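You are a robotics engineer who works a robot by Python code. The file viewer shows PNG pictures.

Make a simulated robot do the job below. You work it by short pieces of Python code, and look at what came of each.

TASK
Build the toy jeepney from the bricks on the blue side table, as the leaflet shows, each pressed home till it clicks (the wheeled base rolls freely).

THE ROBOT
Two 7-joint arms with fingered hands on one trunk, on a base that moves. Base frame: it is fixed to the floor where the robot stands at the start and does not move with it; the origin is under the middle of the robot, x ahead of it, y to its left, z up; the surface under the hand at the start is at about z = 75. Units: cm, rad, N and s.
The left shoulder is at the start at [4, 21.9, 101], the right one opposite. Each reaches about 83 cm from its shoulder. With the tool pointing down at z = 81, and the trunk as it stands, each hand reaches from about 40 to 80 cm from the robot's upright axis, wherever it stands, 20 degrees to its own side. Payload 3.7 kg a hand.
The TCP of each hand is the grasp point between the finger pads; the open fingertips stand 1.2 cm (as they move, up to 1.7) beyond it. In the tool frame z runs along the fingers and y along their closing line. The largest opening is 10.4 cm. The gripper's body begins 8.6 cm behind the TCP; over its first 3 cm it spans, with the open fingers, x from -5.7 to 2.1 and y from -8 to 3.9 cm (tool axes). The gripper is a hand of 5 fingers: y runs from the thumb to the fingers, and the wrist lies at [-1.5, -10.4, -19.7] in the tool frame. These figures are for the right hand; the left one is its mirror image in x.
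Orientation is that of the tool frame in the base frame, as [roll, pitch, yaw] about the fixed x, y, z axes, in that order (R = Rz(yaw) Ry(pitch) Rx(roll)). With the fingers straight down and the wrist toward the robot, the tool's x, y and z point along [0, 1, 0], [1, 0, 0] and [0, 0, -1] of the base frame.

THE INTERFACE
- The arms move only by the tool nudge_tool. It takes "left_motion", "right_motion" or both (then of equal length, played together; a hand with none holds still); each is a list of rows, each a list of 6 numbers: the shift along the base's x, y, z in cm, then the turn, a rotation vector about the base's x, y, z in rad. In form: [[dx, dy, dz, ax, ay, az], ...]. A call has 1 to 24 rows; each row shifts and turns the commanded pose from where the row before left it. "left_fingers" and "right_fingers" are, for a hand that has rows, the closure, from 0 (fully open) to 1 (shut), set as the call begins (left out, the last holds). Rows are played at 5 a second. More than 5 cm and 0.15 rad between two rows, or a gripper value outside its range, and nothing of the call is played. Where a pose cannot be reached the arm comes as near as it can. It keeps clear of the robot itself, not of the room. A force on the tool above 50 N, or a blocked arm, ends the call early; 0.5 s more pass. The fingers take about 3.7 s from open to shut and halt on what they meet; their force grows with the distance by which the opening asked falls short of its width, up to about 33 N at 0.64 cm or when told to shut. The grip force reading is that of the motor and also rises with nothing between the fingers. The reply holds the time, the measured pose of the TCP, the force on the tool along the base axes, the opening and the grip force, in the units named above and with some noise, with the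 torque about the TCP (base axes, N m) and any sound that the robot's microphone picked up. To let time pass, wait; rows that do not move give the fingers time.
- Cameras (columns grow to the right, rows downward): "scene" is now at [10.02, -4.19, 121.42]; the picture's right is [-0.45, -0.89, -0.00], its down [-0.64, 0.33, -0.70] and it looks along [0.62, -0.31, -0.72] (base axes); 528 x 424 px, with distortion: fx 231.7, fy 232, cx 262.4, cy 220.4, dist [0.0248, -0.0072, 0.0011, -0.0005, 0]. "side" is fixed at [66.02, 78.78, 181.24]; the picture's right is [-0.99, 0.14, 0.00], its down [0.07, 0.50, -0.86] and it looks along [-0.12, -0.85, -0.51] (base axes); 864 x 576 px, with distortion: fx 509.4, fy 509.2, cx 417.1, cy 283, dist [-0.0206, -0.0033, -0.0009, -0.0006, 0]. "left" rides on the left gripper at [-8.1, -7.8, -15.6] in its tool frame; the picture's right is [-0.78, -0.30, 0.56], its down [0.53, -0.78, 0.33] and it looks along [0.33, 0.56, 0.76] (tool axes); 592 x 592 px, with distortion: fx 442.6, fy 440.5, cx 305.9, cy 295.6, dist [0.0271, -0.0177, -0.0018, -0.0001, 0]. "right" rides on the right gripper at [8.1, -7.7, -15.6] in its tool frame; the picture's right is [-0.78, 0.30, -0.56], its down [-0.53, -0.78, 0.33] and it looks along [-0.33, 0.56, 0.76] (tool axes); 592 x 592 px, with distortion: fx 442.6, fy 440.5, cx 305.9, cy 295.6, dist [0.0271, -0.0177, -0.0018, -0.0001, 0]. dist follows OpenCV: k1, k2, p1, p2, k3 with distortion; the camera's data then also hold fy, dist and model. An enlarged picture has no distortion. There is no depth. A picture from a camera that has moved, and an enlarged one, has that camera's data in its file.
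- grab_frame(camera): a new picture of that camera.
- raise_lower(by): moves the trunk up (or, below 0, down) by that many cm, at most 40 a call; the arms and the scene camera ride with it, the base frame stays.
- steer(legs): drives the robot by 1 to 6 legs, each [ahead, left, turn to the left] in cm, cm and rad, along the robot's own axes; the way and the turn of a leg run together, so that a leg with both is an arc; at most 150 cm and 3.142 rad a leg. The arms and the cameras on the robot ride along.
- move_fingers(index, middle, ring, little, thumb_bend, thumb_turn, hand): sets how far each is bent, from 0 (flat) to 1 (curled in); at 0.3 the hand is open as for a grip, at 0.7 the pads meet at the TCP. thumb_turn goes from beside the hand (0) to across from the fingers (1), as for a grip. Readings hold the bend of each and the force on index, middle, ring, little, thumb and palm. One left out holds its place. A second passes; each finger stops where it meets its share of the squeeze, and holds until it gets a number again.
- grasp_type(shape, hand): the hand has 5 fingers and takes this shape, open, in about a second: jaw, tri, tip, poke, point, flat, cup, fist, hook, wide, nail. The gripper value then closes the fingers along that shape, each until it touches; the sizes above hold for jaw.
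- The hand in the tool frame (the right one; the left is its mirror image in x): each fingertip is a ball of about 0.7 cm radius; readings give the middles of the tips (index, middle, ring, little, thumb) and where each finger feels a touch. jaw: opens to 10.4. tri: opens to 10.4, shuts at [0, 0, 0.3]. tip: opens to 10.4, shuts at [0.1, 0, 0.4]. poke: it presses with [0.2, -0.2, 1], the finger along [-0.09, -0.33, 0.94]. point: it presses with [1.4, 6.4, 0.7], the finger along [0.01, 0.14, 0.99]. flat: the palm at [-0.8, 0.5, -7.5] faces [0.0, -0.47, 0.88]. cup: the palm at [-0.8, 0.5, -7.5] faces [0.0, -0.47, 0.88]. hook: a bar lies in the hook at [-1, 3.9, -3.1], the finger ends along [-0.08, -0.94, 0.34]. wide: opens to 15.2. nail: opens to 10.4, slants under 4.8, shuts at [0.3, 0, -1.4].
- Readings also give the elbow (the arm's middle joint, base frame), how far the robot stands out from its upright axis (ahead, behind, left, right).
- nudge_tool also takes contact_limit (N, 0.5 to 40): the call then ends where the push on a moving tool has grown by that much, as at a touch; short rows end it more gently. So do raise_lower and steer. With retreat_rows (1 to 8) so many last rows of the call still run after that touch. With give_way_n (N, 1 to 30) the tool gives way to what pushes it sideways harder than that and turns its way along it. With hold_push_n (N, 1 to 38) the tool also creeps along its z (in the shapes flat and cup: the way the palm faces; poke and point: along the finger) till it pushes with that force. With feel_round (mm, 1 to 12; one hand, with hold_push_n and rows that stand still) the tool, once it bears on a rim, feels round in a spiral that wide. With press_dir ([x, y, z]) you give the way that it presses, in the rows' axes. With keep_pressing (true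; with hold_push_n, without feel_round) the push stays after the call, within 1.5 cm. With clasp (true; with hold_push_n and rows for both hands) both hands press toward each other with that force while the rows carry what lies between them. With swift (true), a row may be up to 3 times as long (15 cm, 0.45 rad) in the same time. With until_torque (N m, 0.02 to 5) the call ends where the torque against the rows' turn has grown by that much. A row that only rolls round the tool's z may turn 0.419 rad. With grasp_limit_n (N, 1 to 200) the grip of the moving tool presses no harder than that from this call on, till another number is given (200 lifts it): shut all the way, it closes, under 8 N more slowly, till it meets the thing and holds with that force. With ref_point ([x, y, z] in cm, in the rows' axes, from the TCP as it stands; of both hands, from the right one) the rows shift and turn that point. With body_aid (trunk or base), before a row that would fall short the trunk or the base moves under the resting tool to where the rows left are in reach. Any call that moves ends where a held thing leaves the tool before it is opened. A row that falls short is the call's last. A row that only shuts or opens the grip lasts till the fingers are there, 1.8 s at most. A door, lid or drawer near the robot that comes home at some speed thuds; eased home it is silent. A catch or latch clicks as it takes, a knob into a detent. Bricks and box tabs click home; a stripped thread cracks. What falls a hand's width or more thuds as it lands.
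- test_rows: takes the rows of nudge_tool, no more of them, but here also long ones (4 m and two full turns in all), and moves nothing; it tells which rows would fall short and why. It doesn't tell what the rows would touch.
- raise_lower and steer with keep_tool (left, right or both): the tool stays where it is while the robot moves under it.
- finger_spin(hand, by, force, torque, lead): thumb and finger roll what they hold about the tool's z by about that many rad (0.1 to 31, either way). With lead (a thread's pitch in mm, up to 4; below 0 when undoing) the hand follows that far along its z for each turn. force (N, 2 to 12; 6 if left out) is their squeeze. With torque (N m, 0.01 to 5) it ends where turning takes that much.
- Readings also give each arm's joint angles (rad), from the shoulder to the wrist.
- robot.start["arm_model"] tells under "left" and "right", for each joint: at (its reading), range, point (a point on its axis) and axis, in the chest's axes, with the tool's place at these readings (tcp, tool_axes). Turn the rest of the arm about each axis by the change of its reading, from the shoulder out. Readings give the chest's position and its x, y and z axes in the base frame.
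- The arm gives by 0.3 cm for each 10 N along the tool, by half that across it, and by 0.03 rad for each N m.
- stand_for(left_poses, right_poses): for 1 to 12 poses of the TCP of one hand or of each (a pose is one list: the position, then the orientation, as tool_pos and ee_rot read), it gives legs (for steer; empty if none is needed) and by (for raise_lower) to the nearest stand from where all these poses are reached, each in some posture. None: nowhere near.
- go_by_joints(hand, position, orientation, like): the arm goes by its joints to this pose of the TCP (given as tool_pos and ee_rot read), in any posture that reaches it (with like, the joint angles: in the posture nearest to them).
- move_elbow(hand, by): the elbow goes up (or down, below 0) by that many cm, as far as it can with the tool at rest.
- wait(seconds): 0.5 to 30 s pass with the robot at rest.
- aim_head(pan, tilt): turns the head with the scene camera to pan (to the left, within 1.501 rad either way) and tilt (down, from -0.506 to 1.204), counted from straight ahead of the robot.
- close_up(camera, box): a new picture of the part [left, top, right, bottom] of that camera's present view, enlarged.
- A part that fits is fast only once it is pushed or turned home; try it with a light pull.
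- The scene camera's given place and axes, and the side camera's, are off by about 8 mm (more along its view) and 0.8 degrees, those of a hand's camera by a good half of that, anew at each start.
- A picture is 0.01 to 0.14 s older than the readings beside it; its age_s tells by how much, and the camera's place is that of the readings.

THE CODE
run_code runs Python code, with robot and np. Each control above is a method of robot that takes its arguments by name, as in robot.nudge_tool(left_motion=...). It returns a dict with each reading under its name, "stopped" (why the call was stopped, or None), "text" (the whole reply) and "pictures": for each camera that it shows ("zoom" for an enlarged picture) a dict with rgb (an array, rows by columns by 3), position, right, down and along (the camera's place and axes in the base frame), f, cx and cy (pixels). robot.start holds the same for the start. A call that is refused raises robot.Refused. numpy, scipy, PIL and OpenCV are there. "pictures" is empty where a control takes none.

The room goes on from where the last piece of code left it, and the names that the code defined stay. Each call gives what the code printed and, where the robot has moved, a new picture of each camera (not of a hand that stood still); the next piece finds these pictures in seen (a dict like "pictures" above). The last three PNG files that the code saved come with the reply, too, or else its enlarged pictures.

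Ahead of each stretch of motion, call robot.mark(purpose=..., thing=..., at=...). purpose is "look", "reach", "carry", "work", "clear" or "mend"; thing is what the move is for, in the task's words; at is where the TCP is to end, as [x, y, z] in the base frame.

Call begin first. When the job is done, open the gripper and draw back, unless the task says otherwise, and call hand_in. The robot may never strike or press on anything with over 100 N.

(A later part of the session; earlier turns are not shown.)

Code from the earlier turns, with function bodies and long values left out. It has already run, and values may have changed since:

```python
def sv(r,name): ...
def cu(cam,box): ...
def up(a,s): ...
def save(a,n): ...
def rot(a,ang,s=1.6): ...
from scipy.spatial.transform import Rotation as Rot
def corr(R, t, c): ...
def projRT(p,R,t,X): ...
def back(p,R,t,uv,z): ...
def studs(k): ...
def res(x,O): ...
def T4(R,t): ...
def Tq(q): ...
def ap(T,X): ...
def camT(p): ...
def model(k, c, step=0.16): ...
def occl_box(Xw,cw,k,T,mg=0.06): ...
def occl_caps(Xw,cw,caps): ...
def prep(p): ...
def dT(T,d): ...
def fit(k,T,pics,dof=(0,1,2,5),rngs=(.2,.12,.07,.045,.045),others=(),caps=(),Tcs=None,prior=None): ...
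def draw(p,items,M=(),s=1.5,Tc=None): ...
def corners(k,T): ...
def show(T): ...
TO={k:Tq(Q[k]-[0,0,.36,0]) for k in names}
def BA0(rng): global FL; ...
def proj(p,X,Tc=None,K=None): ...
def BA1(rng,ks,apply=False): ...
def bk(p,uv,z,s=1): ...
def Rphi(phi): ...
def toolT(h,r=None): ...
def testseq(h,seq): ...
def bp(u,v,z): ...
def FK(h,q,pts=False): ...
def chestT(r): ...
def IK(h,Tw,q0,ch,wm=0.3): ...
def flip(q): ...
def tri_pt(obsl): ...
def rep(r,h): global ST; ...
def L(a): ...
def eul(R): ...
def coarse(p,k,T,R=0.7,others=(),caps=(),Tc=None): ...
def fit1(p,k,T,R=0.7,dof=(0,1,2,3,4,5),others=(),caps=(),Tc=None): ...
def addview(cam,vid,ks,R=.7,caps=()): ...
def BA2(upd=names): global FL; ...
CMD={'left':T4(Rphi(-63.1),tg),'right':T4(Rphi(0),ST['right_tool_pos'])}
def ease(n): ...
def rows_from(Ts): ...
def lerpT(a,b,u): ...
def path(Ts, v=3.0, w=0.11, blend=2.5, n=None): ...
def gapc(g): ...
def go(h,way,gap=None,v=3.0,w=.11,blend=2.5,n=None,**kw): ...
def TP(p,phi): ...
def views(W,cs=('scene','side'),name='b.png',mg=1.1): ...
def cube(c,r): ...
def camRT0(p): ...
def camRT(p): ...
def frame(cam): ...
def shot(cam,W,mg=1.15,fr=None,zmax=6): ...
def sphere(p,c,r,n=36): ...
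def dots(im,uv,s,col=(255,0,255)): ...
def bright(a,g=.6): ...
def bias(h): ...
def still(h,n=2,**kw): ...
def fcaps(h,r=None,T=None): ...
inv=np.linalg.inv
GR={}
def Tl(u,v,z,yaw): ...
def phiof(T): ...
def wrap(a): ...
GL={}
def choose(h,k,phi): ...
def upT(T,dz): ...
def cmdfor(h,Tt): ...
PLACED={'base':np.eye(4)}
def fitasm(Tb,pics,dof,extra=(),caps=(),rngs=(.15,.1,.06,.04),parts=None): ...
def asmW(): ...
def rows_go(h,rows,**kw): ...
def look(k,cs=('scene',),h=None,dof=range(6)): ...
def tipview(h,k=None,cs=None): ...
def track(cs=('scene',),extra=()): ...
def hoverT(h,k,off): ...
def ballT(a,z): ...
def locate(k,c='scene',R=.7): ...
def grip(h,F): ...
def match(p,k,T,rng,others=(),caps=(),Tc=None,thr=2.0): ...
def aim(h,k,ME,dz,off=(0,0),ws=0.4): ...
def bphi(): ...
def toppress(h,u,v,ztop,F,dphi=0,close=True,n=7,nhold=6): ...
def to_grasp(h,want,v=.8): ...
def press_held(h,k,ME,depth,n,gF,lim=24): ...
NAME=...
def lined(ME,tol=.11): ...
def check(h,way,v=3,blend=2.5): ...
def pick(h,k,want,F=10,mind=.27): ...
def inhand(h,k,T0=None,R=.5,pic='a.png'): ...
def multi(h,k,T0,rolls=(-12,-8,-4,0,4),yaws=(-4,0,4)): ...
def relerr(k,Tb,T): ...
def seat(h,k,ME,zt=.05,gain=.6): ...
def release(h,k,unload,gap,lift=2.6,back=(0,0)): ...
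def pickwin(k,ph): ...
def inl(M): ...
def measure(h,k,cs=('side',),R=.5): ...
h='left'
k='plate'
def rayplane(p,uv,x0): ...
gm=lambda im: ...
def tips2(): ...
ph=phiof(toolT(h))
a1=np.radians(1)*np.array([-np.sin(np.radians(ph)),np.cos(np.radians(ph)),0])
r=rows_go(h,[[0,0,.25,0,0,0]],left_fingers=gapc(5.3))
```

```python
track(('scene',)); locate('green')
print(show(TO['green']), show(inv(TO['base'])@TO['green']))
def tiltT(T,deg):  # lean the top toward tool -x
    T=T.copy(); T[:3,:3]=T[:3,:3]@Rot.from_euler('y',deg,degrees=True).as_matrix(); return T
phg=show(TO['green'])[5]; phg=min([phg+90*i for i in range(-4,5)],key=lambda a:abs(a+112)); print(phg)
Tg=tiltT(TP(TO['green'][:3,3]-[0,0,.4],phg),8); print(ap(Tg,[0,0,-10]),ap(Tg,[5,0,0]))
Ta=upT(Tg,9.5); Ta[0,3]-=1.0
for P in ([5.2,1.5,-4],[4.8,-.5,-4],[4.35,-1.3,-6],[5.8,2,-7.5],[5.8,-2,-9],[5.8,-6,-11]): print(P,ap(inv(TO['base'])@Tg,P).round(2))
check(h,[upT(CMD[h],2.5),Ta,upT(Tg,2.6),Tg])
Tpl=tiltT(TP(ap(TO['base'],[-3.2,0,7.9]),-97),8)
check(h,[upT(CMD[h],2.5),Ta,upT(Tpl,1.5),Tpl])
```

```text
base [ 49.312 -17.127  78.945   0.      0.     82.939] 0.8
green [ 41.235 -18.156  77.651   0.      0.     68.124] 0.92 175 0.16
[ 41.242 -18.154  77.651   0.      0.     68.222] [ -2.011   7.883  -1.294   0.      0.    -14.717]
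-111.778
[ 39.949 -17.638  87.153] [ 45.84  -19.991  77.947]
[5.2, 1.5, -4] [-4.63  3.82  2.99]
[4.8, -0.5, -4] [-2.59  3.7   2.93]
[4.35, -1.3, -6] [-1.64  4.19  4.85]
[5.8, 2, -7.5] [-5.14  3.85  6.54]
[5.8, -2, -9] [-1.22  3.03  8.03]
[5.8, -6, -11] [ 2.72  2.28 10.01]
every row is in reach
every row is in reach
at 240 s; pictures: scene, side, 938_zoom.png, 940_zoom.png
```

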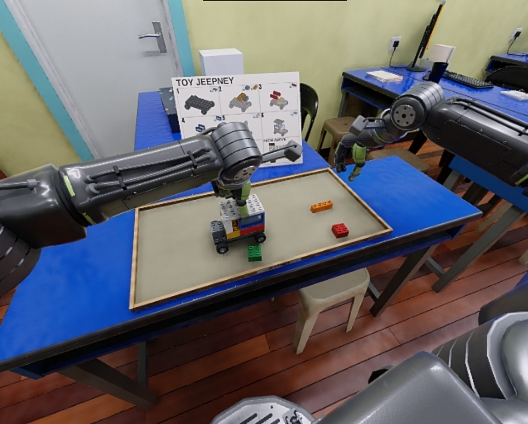

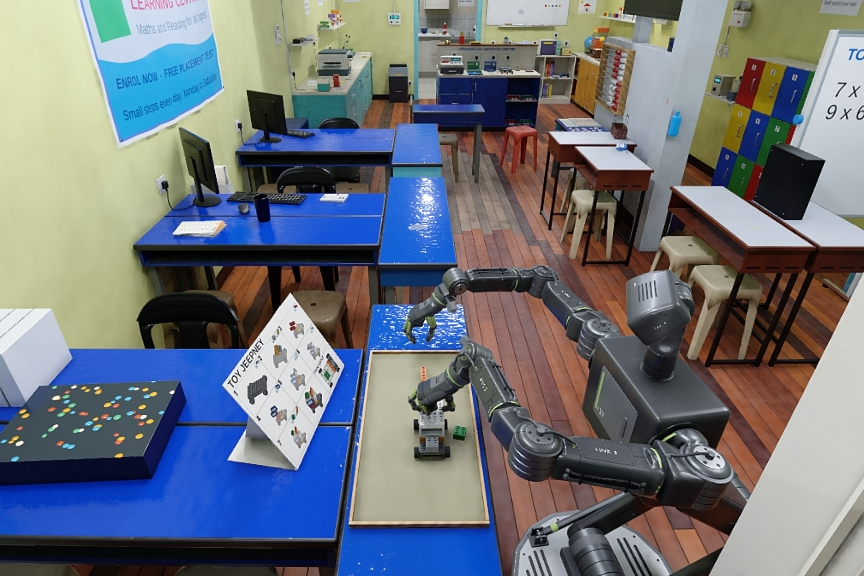

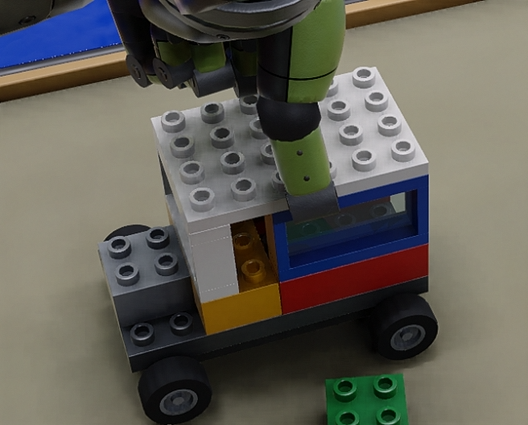

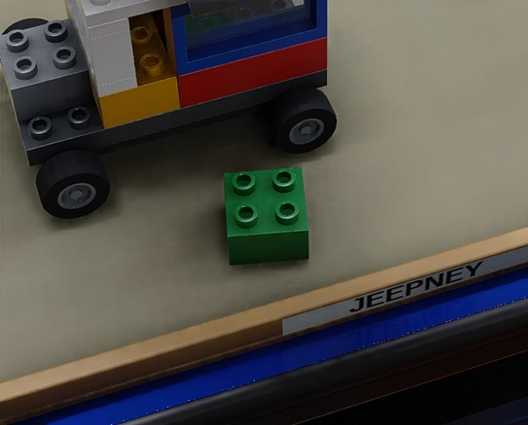

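```python
from PIL import Image
ims=[]
for box in ([180,70,270,160],[285,0,385,100]):
    z=robot.close_up(camera='left',box=box)['pictures']['zoom']['rgb']
    ims.append(np.array(Image.fromarray(z).rotate(-35,resample=Image.BICUBIC,fillcolor=(255,255,255))))
save(up(np.hstack(ims),1.4),'a.png')
z=robot.close_up(camera='scene',box=[190,135,265,178])['pictures']['zoom']['rgb']; 
z=robot.close_up(camera='side',box=[255,380,335,460])['pictures']['zoom']['rgb']; save(up(z,1.5),'c.png')
```

```text
at 240 s; pictures: a.png, c.png
```

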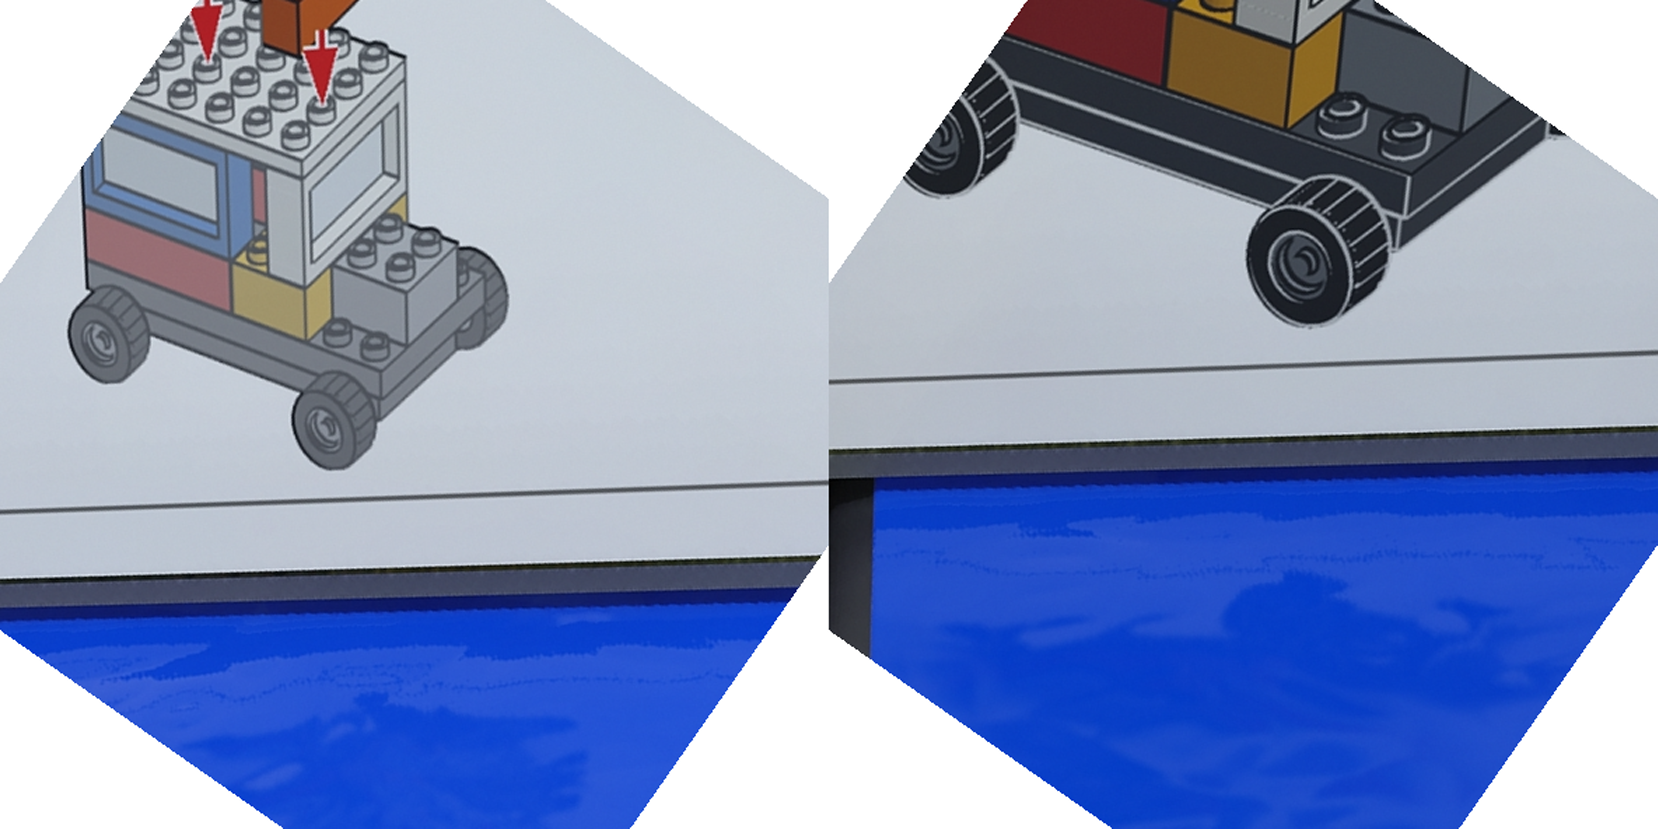

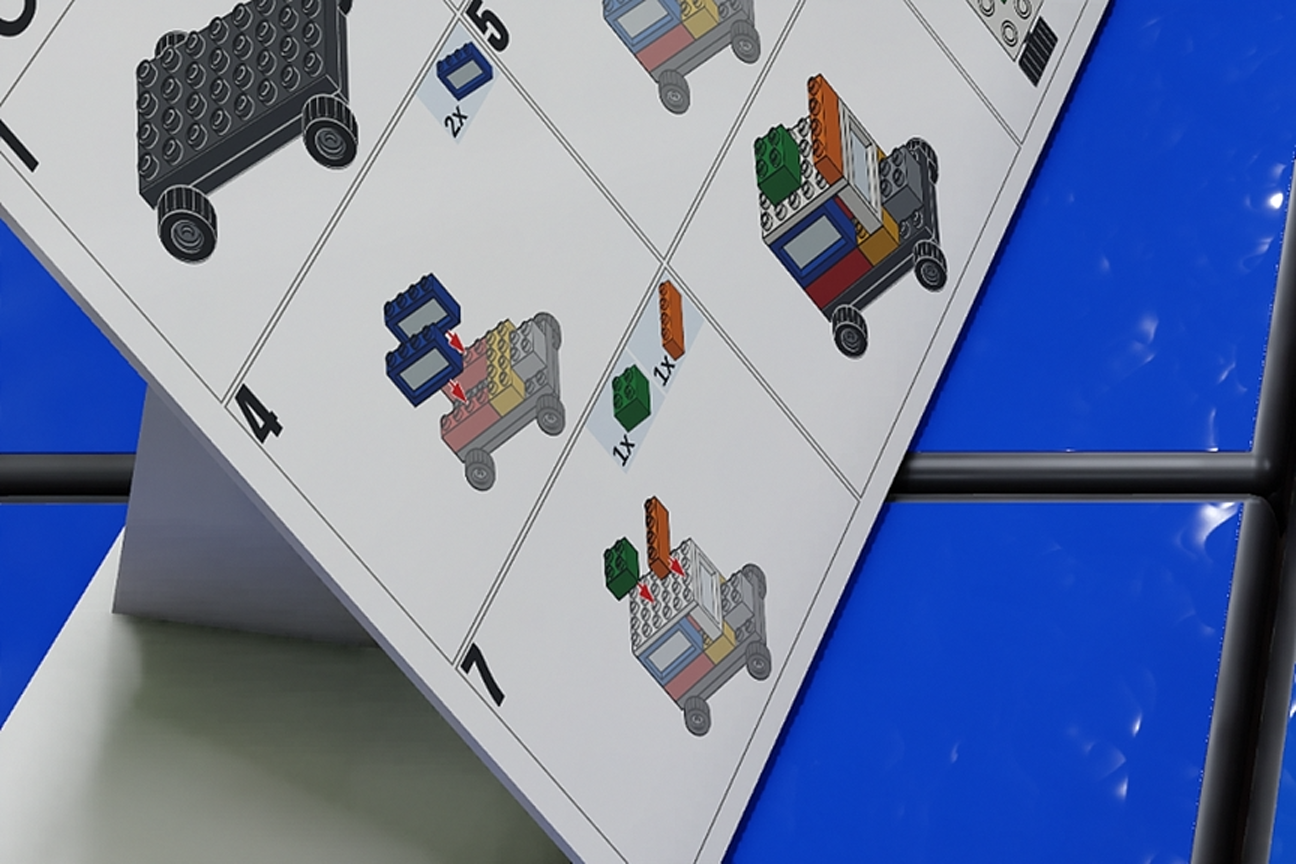

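```python
k='green'
Tg=tiltT(TP(TO[k][:3,3]-[0,0,.42]-.2*Rphi(phg)[:,0],phg),10)
Ta=upT(Tg,11.0); Ta[0,3]-=.8
robot.mark(purpose='reach',thing=NAME[k],at=L(Tg[:3,3]))
r=go(h,[upT(CMD[h],2.8),Ta],v=2.5,w=.118,blend=1.0)
r=rep(robot.grasp_type(shape='tri',hand='left'),h)
look('plate',('scene','side'),dof=(2,3,4))
z=robot.close_up(camera='scene',box=[228,132,304,175])['pictures']['zoom']['rgb']; save(up(z,2.2),'c.png')
```

```text
t 243.8 stop None left [ 40.29 -17.95  88.  ] [ 179.79   -9.85 -112.06] F [0.1, 0.7, 1.2] M [-0.03, -0.02, 0.01] gap 5.31 grip 0.0 [0.0, 0.0, 0.0, 0.0, 0.0, 0.0] {"left joints allow a turn about the tool's z of": [1.047, -2.443]}
t 244.7 stop None left [ 40.28 -17.97  87.99] [ 179.79   -9.57 -112.  ] F [-0.6, -0.3, 1.0] M [0.01, 0.04, -0.02] gap 9.46 grip 0.0 [0.1, 0.1, 0.1, 0.1, 0.0, 0.0] {}
Traceback (most recent call last):
  File "code26", line 10, in look
    Tb0,s=coarse(q,'base',Tb0,.5,[(k,Tb0@GL[k])]+[(k2,Tb0@T2) for k2,T2 in PLACED.items() if k2 not in('base',k)],caps)
          ~~~~~~^^^^^^^^^^^^^^^^^^^^^^^^^^^^^^^^^^^^^^^^^^^^^^^^^^^^^^^^^^^^^^^^^^^^^^^^^^^^^^^^^^^^^^^^^^^^^^^^^^^^^^^
  File "code15", line 4, in coarse
    X,tg,co,kind=model(k,ap(np.linalg.inv(T),cw)); W=ap(T,X); uv=proj(p,W,Tc)
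                 ~~~~~^^^^^^^^^^^^^^^^^^^^^^^^^^^
  File "code8", line 28, in model
    for s_ in studs(k):
              ~~~~~^^^
  File "code7", line 4, in studs
    n,m=dims[k]; return np.array([[(i-(n-1)/2)*P,(j-(m-1)/2)*P,0] for i in range(n) for j in range(m)])
                                   ~~~~~~~~~~~^~
TypeError: can't multiply sequence by non-int of type 'float'
at 245 s; pictures: scene, left, side, 951_zoom.png
```

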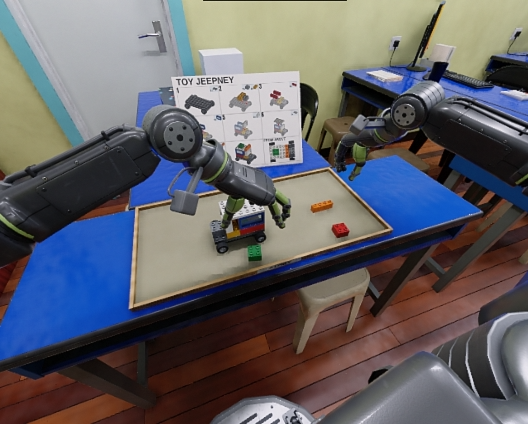

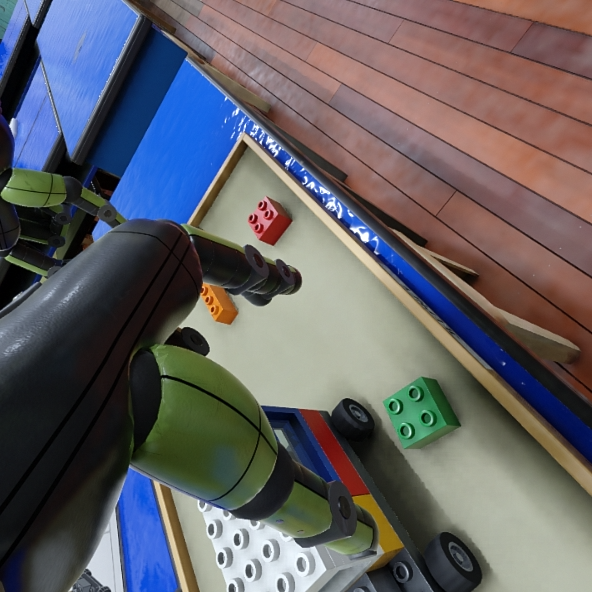

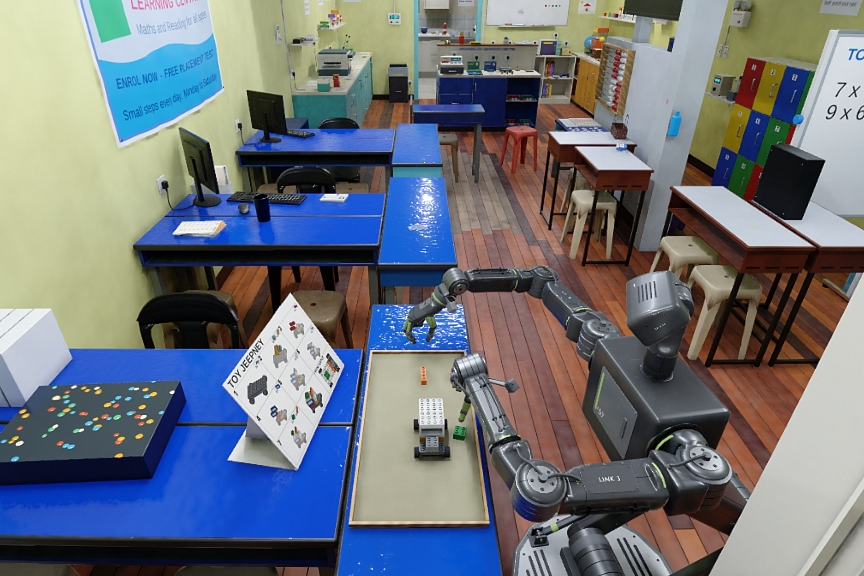

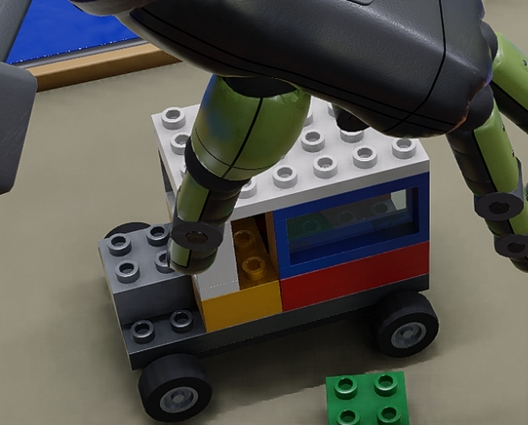

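```python
P=1.6
look('plate',('scene','side'),dof=(2,3,4))
z=robot.close_up(camera='scene',box=[228,132,304,175])['pictures']['zoom']['rgb']; save(up(z,2.2),'c.png')
T,p,m=inhand(h,k,TO[k],R=.6)
```

```text
scene base [ 49.304 -17.13   78.945   0.      0.     82.968] ERR [ 0.001 -0.007  0.056 -0.664 -0.081 -0.   ] 102
  side base [ 49.327 -17.112  78.945   0.      0.     82.917] ERR [ 0.001  0.     0.02   0.019 -0.052  0.   ] 627
green score 0.92 210 0.41 world [ 41.162 -18.159  77.632  -0.147  -0.088  67.923] in tool [  -0.846   -0.193   10.361 -170.578    0.28   -89.911]
at 245 s; pictures: b.png, c.png, a.png
```

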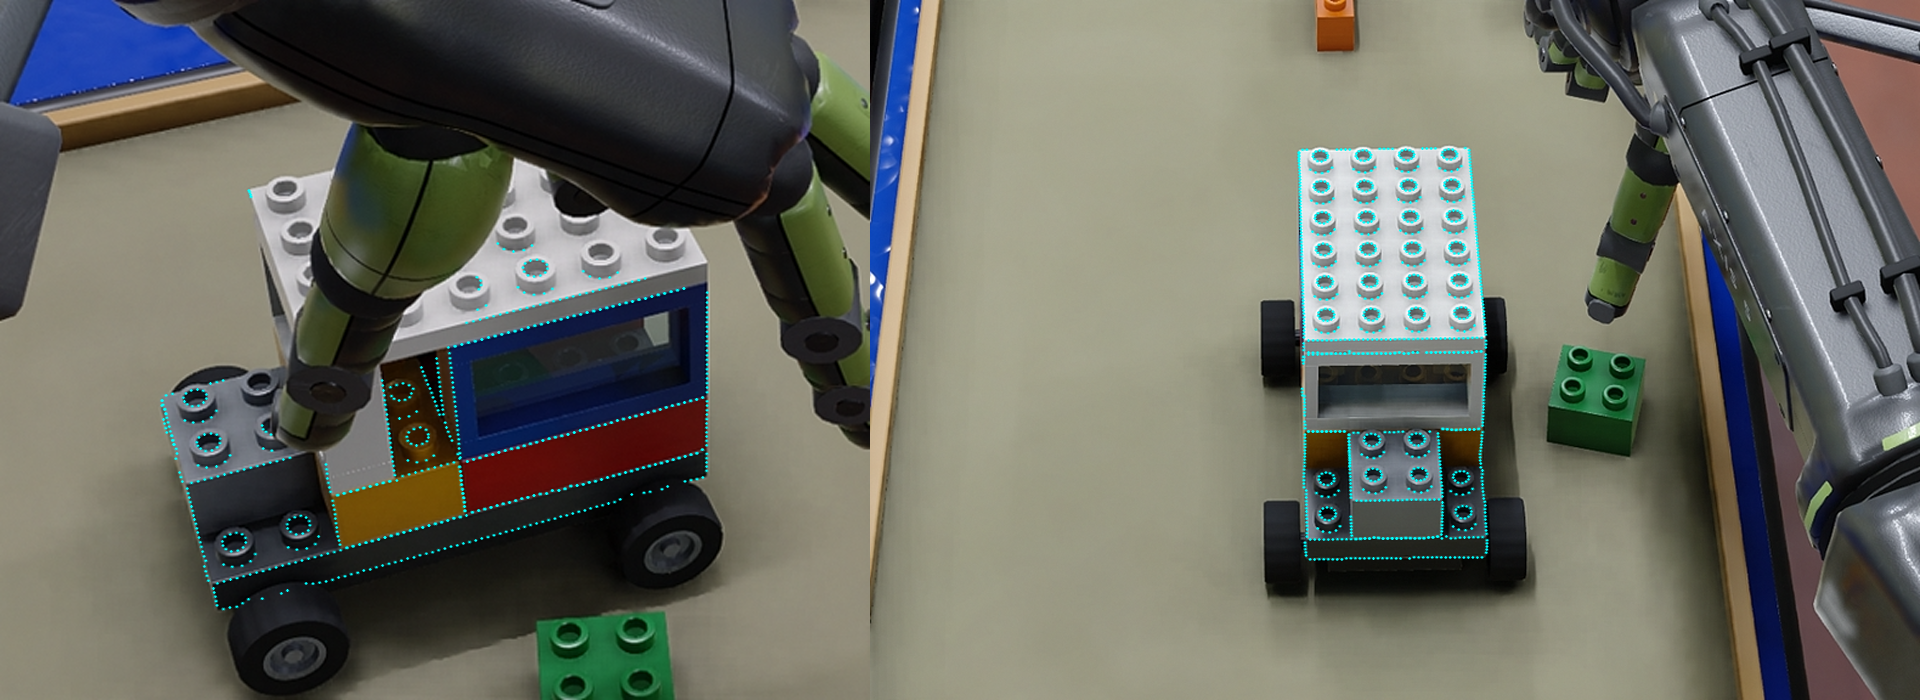

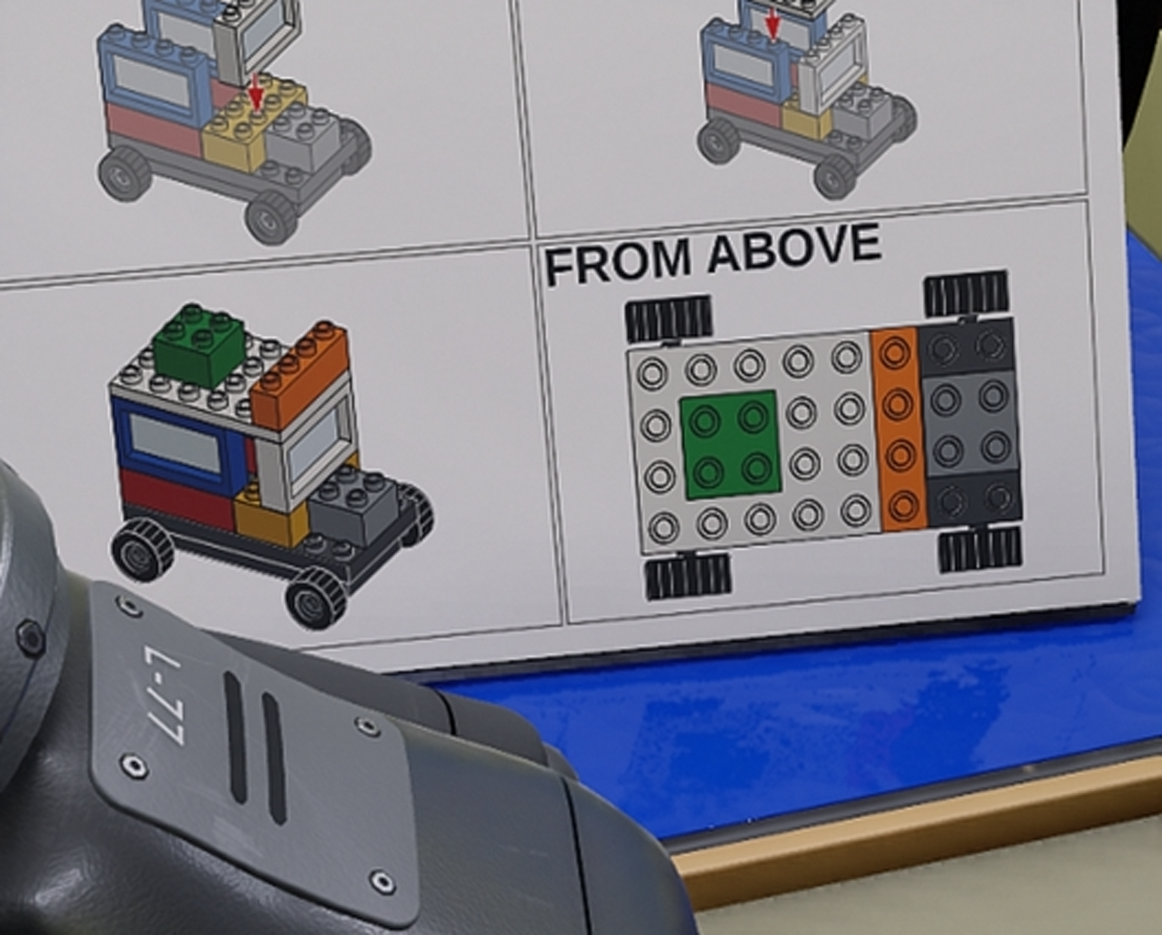

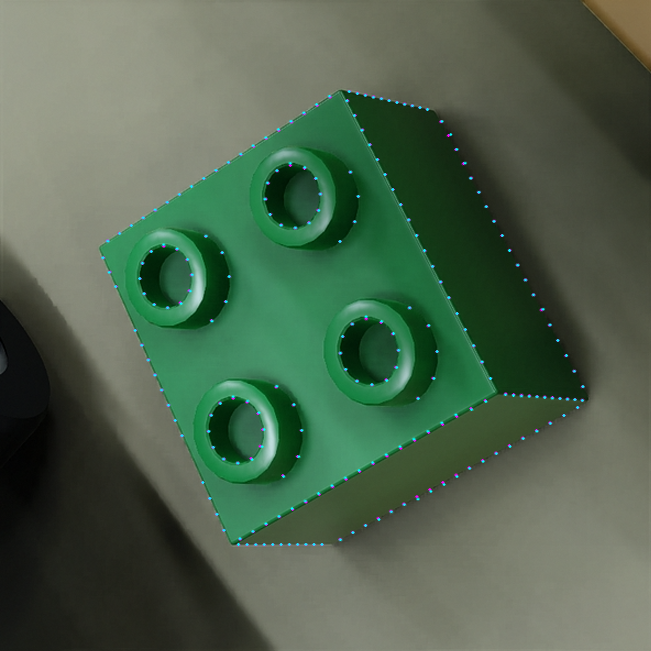

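```python
Tb_=upT(Tg,2.3); Tb_[0,3]-=.3
r=go(h,[cmdfor(h,Tb_)],gap=4.5,n=8,grasp_limit_n=12)
T,p,m=inhand(h,k,TO[k],R=.6)
views(cube(TO[k][:3,3]+[2,0,3],6),('scene','side'),'c.png')
```

```text
t 246.9 stop None left [ 40.7  -18.05  79.42] [ 179.74  -10.26 -111.49] F [-0.1, 0.6, 1.0] M [-0.02, -0.05, 0.01] gap 4.37 grip 0.2 [0.1, 0.0, 0.1, 0.0, 0.0, 0.1] {"left joints allow a turn about the tool's z of": [1.047, -2.443]}
green score 0.87 171 0.4 world [ 41.137 -18.134  77.516  -0.609   0.076  68.023] in tool [   0.091   -0.091    1.951 -170.351    0.101  -89.53 ]
at 247 s; pictures: scene, left, side, a.png, c.png
```

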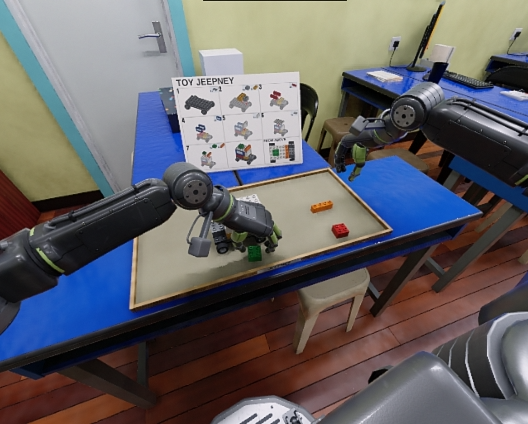

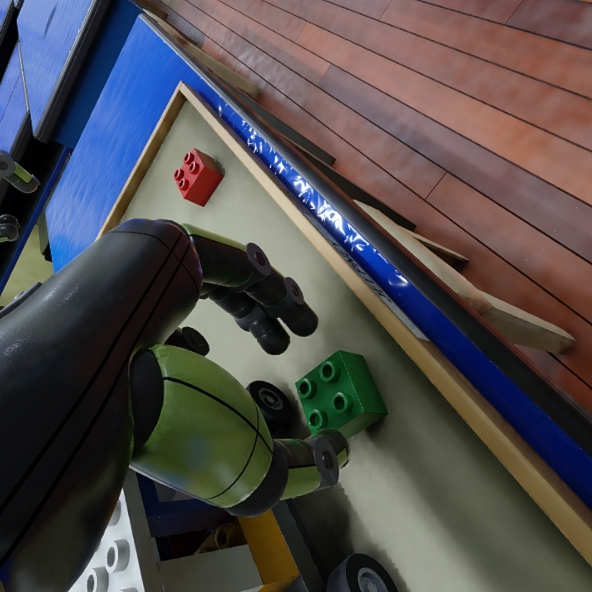

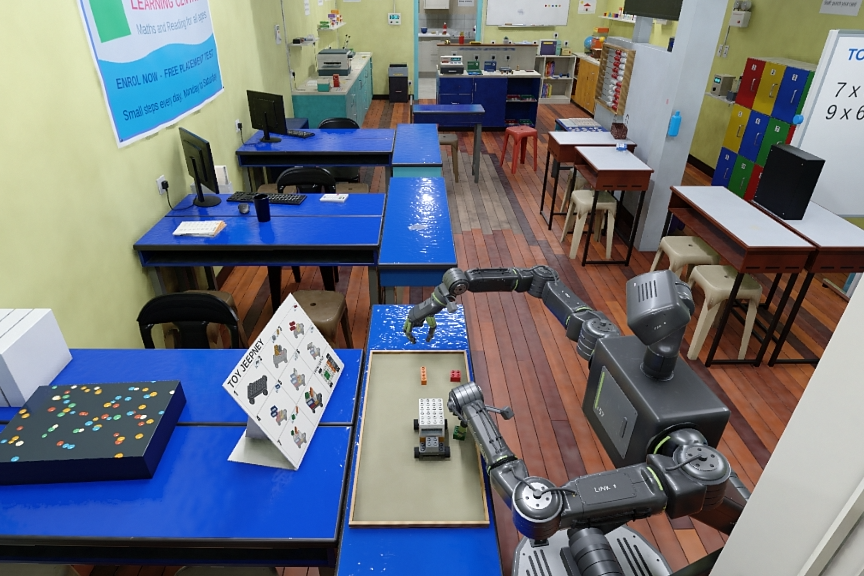

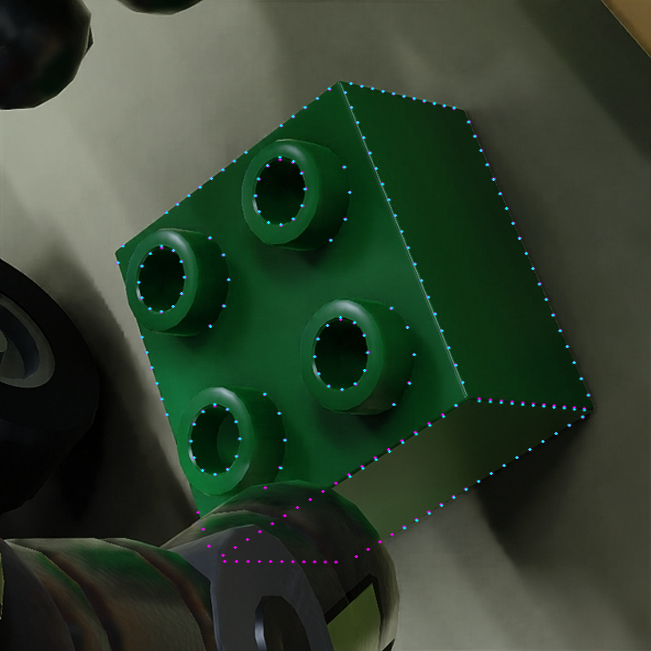

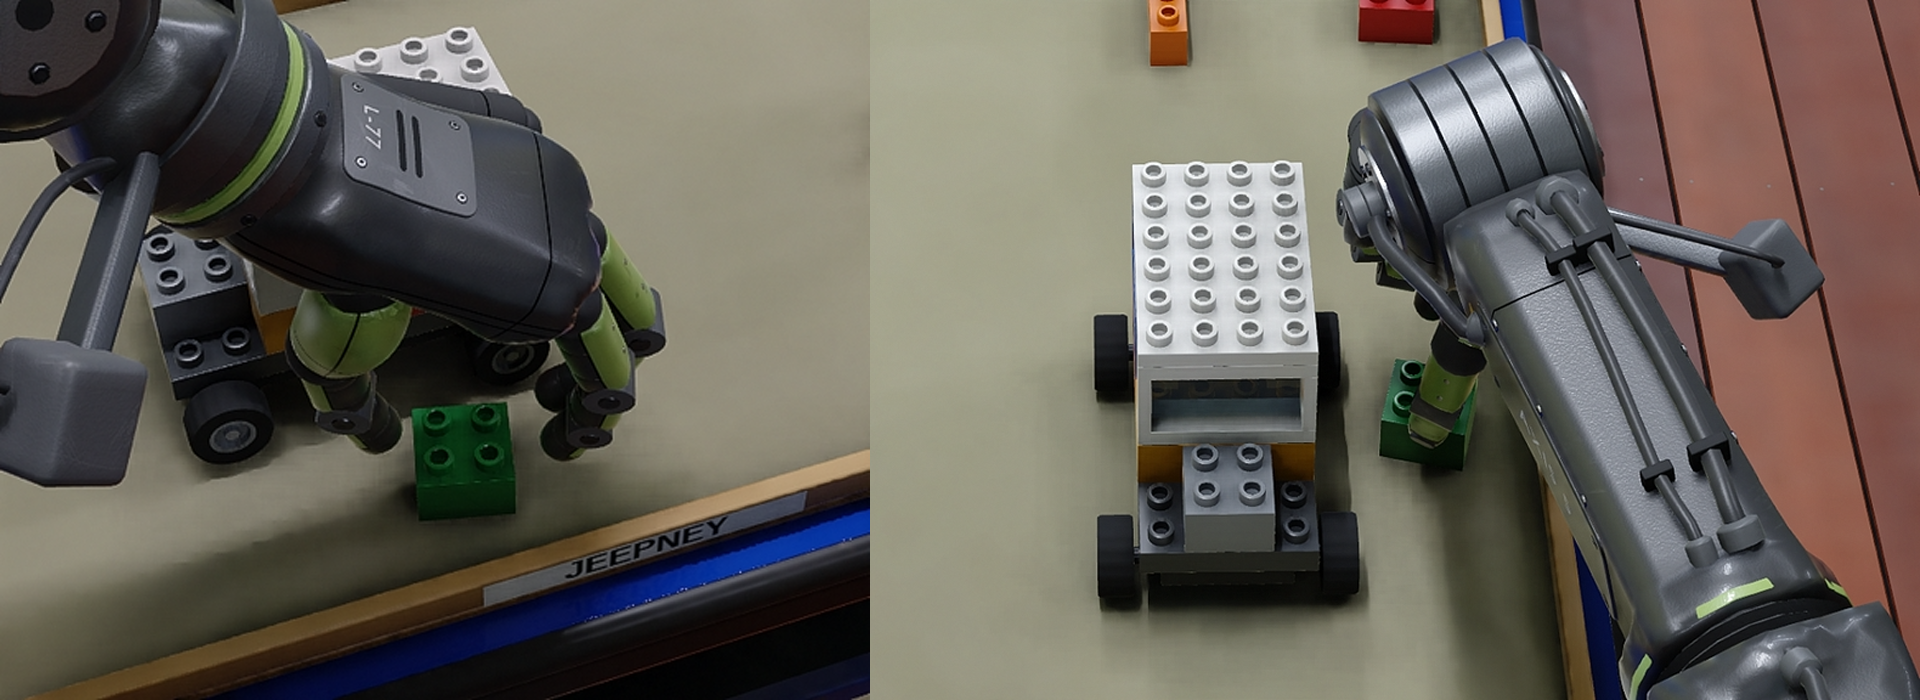

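```python
T=toolT(h)@GR[h]; phg=show(T)[5]-180
Tt=cmdfor(h,tiltT(TP(T[:3,3]-Rphi(phg)@np.array([.12,-.1,-.45]),phg),9))
r=go(h,[upT(Tt,1.5),Tt],v=.8,blend=.3,contact_limit=4); T,p,m=inhand(h,k,TO[k],pic=None)
assert not r['stopped']
dep=T[2,3]-toolT(h)[2,3]; print('depth',dep)
if dep<.34: r=rows_go(h,[[0,0,dep-.45,0,0,0]])
r=grip(h,10); T,p,m=inhand(h,k,TO[k]); print('depth',T[2,3]-toolT(h)[2,3])
```

```text
t 248.3 stop None left [ 41.1  -18.27  77.12] [-179.45   -9.   -112.06] F [0.3, 0.4, 0.5] M [0.01, 0.04, -0.02] gap 4.39 grip 0.1 [0.3, 0.0, 0.1, 0.0, 0.1, 0.0] {"left joints allow a turn about the tool's z of": [1.047, -2.443]}
green score 0.9 173 0.36 world [ 41.211 -18.243  77.626  -0.498  -0.15   68.195] in tool [   0.171   -0.071   -0.485 -171.501   -0.362  -90.227]
depth 0.5064701356346859
t 249.8 stop None left [ 41.08 -18.28  77.14] [-179.56   -9.   -112.  ] F [-0.5, 0.0, 0.5] M [0.01, -0.01, 0.02] gap 2.77 grip 10.1 [4.4, 4.0, 0.1, 0.0, 8.3, 0.0] {'left_mean force': [0.01, -0.22, 0.04], 'left_touch': [[-0.9, 1.59, 0.36], [0.77, 1.57, 0.41], None, None, [-0.06, -1.59, 0.23]], 'right_mean force': [-0.01, -0.11, -0.06], "left joints allow a turn about the tool's z of": [1.047, -2.443]}
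green score 0.83 135 0.32 world [ 41.14  -18.474  77.68    0.15   -0.45   68.079] in tool [   0.211    0.154   -0.515 -170.854    0.022  -90.009]
depth 0.5404393061818809
at 250 s; pictures: scene, left, side, a.png
```

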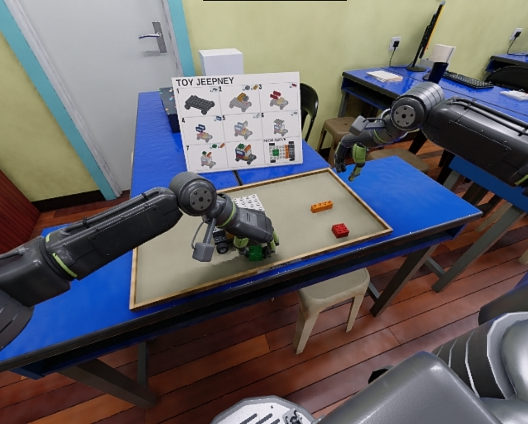

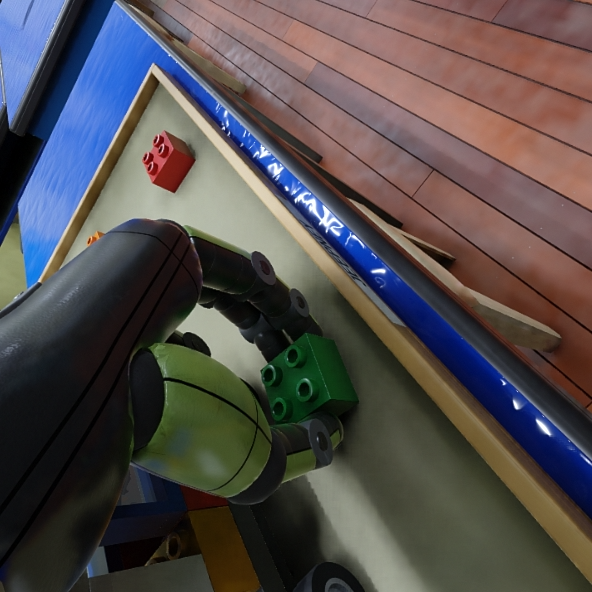

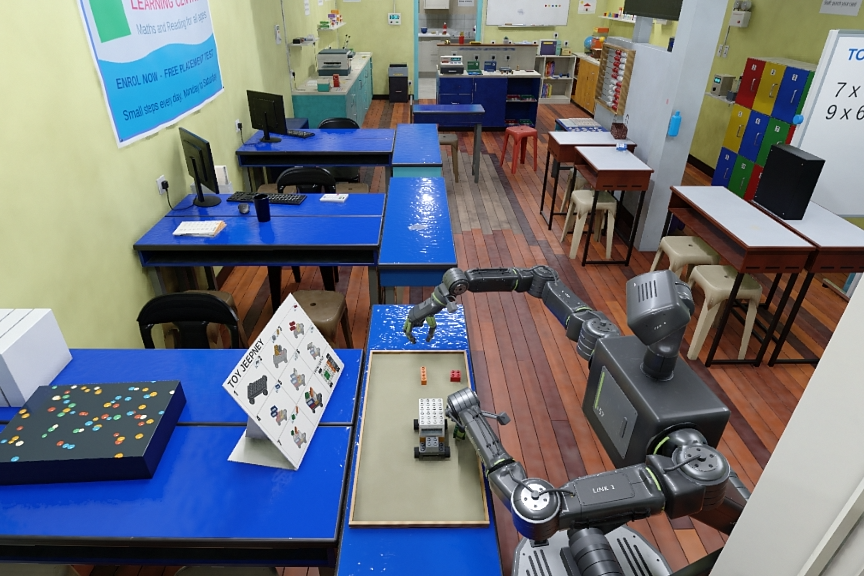

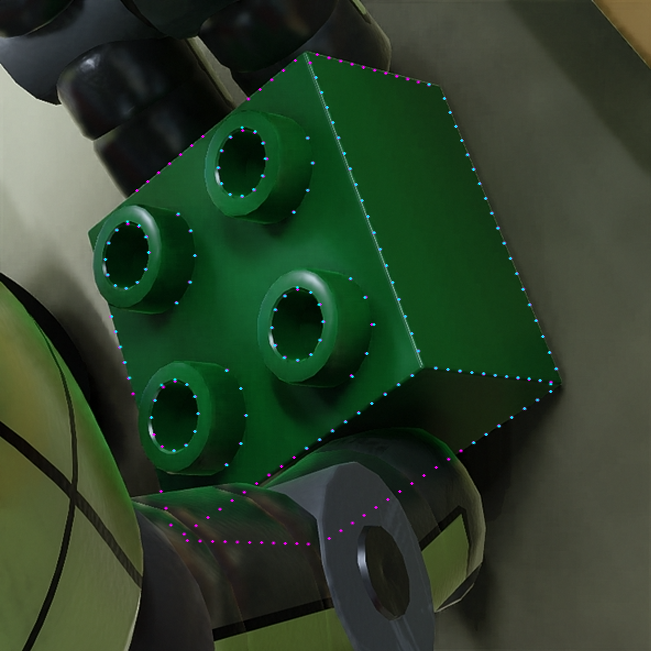

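```python
choose(h,k,-97); Th=hoverT(h,k,[0,0,1.2]); print(show(Th))
robot.mark(purpose='carry',thing=NAME[k],at=L(hoverT(h,k,[0,0,0])[:3,3]))
T1=CMD[h].copy(); T1[2,3]=Th[2,3]+.9; T1[0,3]-=.3
r=go(h,[T1,Th],v=2.3,w=.08,blend=2.0)
ME=measure(h,k,cs=('side','scene'))
```

```text
[  48.746  -20.179   88.201 -179.989   -9.327   -7.086]
t 252.4 stop None left [ 48.77 -20.11  88.03] [179.74  -8.88 -97.22] F [-0.3, 0.4, -0.6] M [-0.01, 0.0, -0.03] gap 2.75 grip 10.0 [4.1, 4.2, 0.1, 0.1, 8.5, 0.0] {'left_touch': [[-0.9, 1.6, 0.4], [0.92, 1.68, 0.39], None, None, [-0.01, -1.58, 0.27]], "left joints allow a turn about the tool's z of": [0.524, -1.92]}
green score 0.85 134 0.46 world [ 48.915 -20.271  88.554   1.098   0.688  82.72 ] in tool [   0.243    0.144   -0.491 -170.021   -0.426  -90.046]
 hand cam: base [ 49.33  -17.133  79.02    0.07    0.007  82.925] 695 877 ERR [ 0.011  0.071  1.214  1.029  0.679 -0.212]
base [ 49.335 -17.126  78.945   0.      0.     83.002] 0.79
  side ERR [-0.059  0.129  1.214  1.025  0.685  0.479] 55
base [ 49.31  -17.131  78.945   0.      0.     82.962] 0.69
  scene ERR [ 0.017  0.004  1.214  1.028  0.68  -0.085] 149
at 252 s; pictures: scene, left, side, a.png
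```

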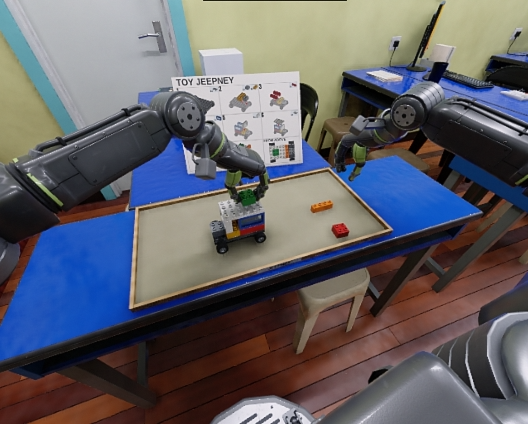

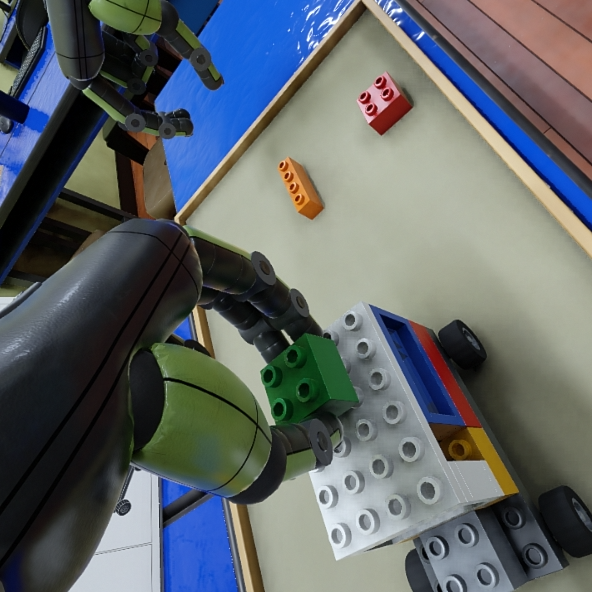

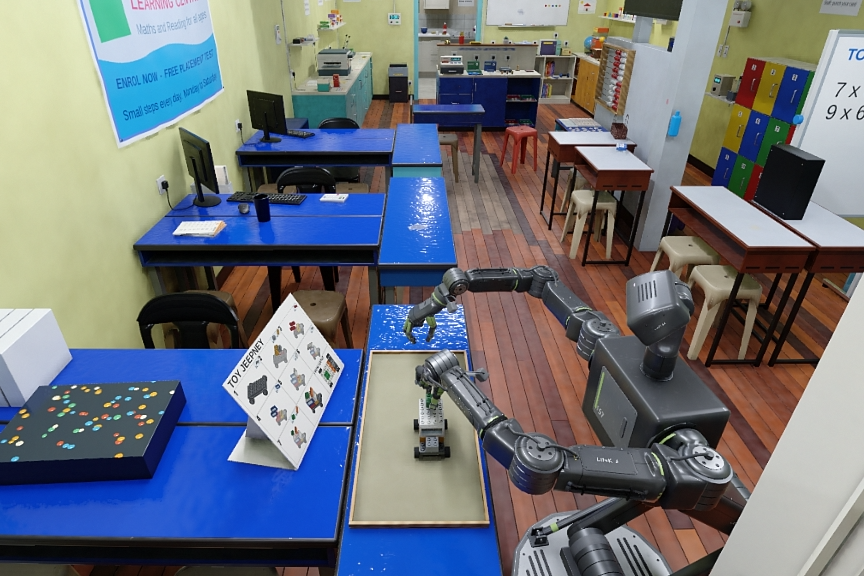

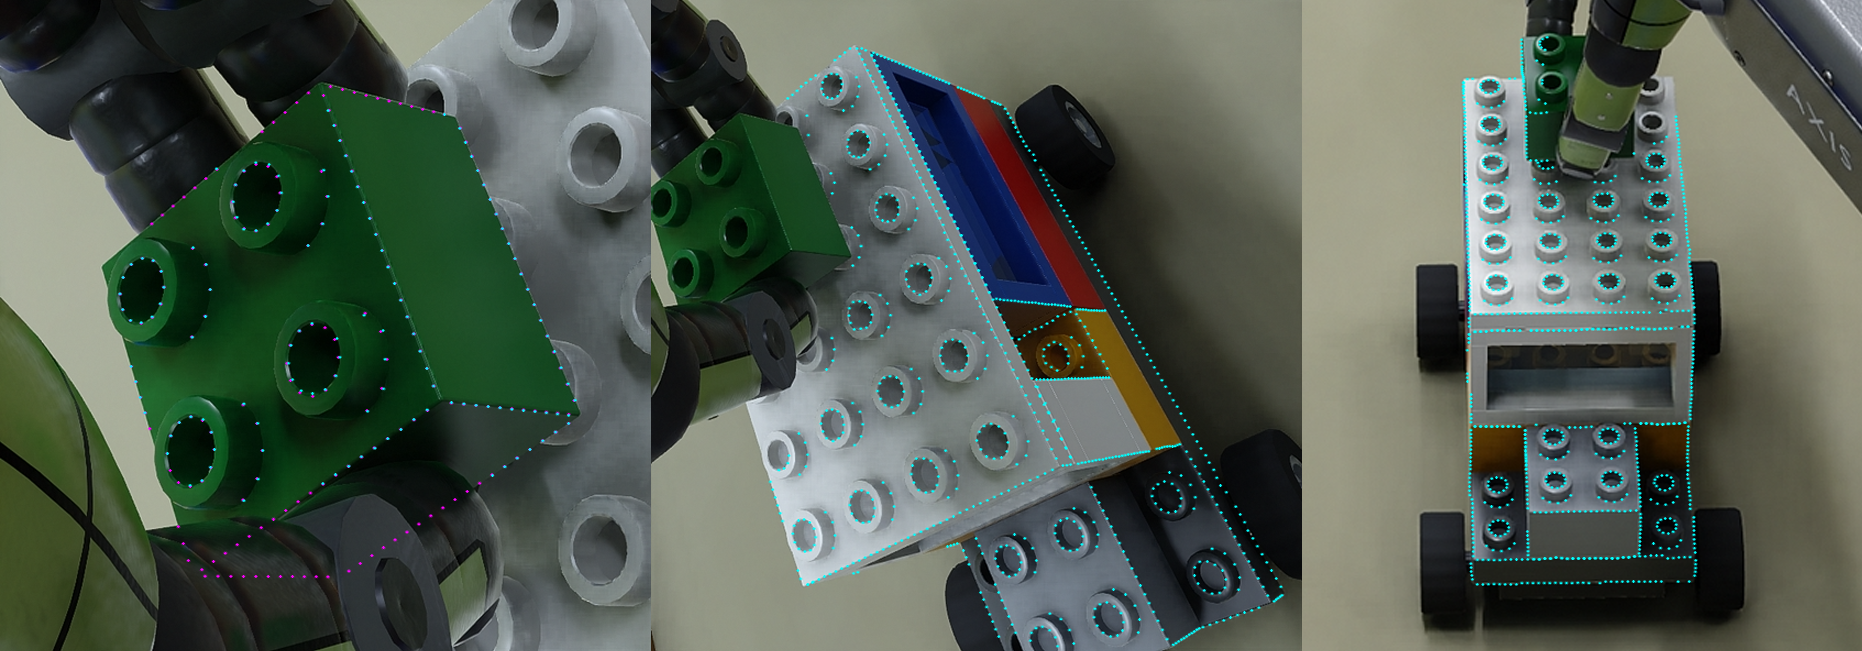

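```python
r=go(h,[aim(h,k,ME,.52,off=(0,-.02))],n=3)
ME=measure(h,k,cs=('scene','side'))
```

```text
t 253.3 stop None left [ 48.92 -20.2   87.32] [-179.34   -9.97  -96.93] F [-0.6, 0.4, -0.7] M [-0.03, 0.01, -0.03] gap 2.75 grip 9.9 [4.3, 4.1, 0.0, 0.1, 8.5, 0.0] {'left_touch': [[-0.9, 1.59, 0.42], [0.9, 1.64, 0.36], None, None, [-0.03, -1.62, 0.34]], "left joints allow a turn about the tool's z of": [0.524, -1.92]}
green score 0.89 134 0.47 world [ 49.052 -20.363  87.85   -0.005  -0.278  83.175] in tool [   0.24     0.14    -0.498 -170.035   -0.371  -90.058]
 hand cam: base [ 49.341 -17.211  79.      0.038  -0.207  82.867] 721 910 ERR [ 0.072 -0.1    0.541 -0.042 -0.072  0.308]
base [ 49.319 -17.15   78.945   0.      0.     82.861] 0.68
  scene ERR [ 0.078 -0.158  0.541 -0.042 -0.072  0.434] 140
base [ 49.335 -17.126  78.945   0.      0.     82.999] 0.77
  side ERR [-0.012 -0.054  0.541 -0.041 -0.072  1.047] 57
at 253 s; pictures: scene, left, side, a.png
```

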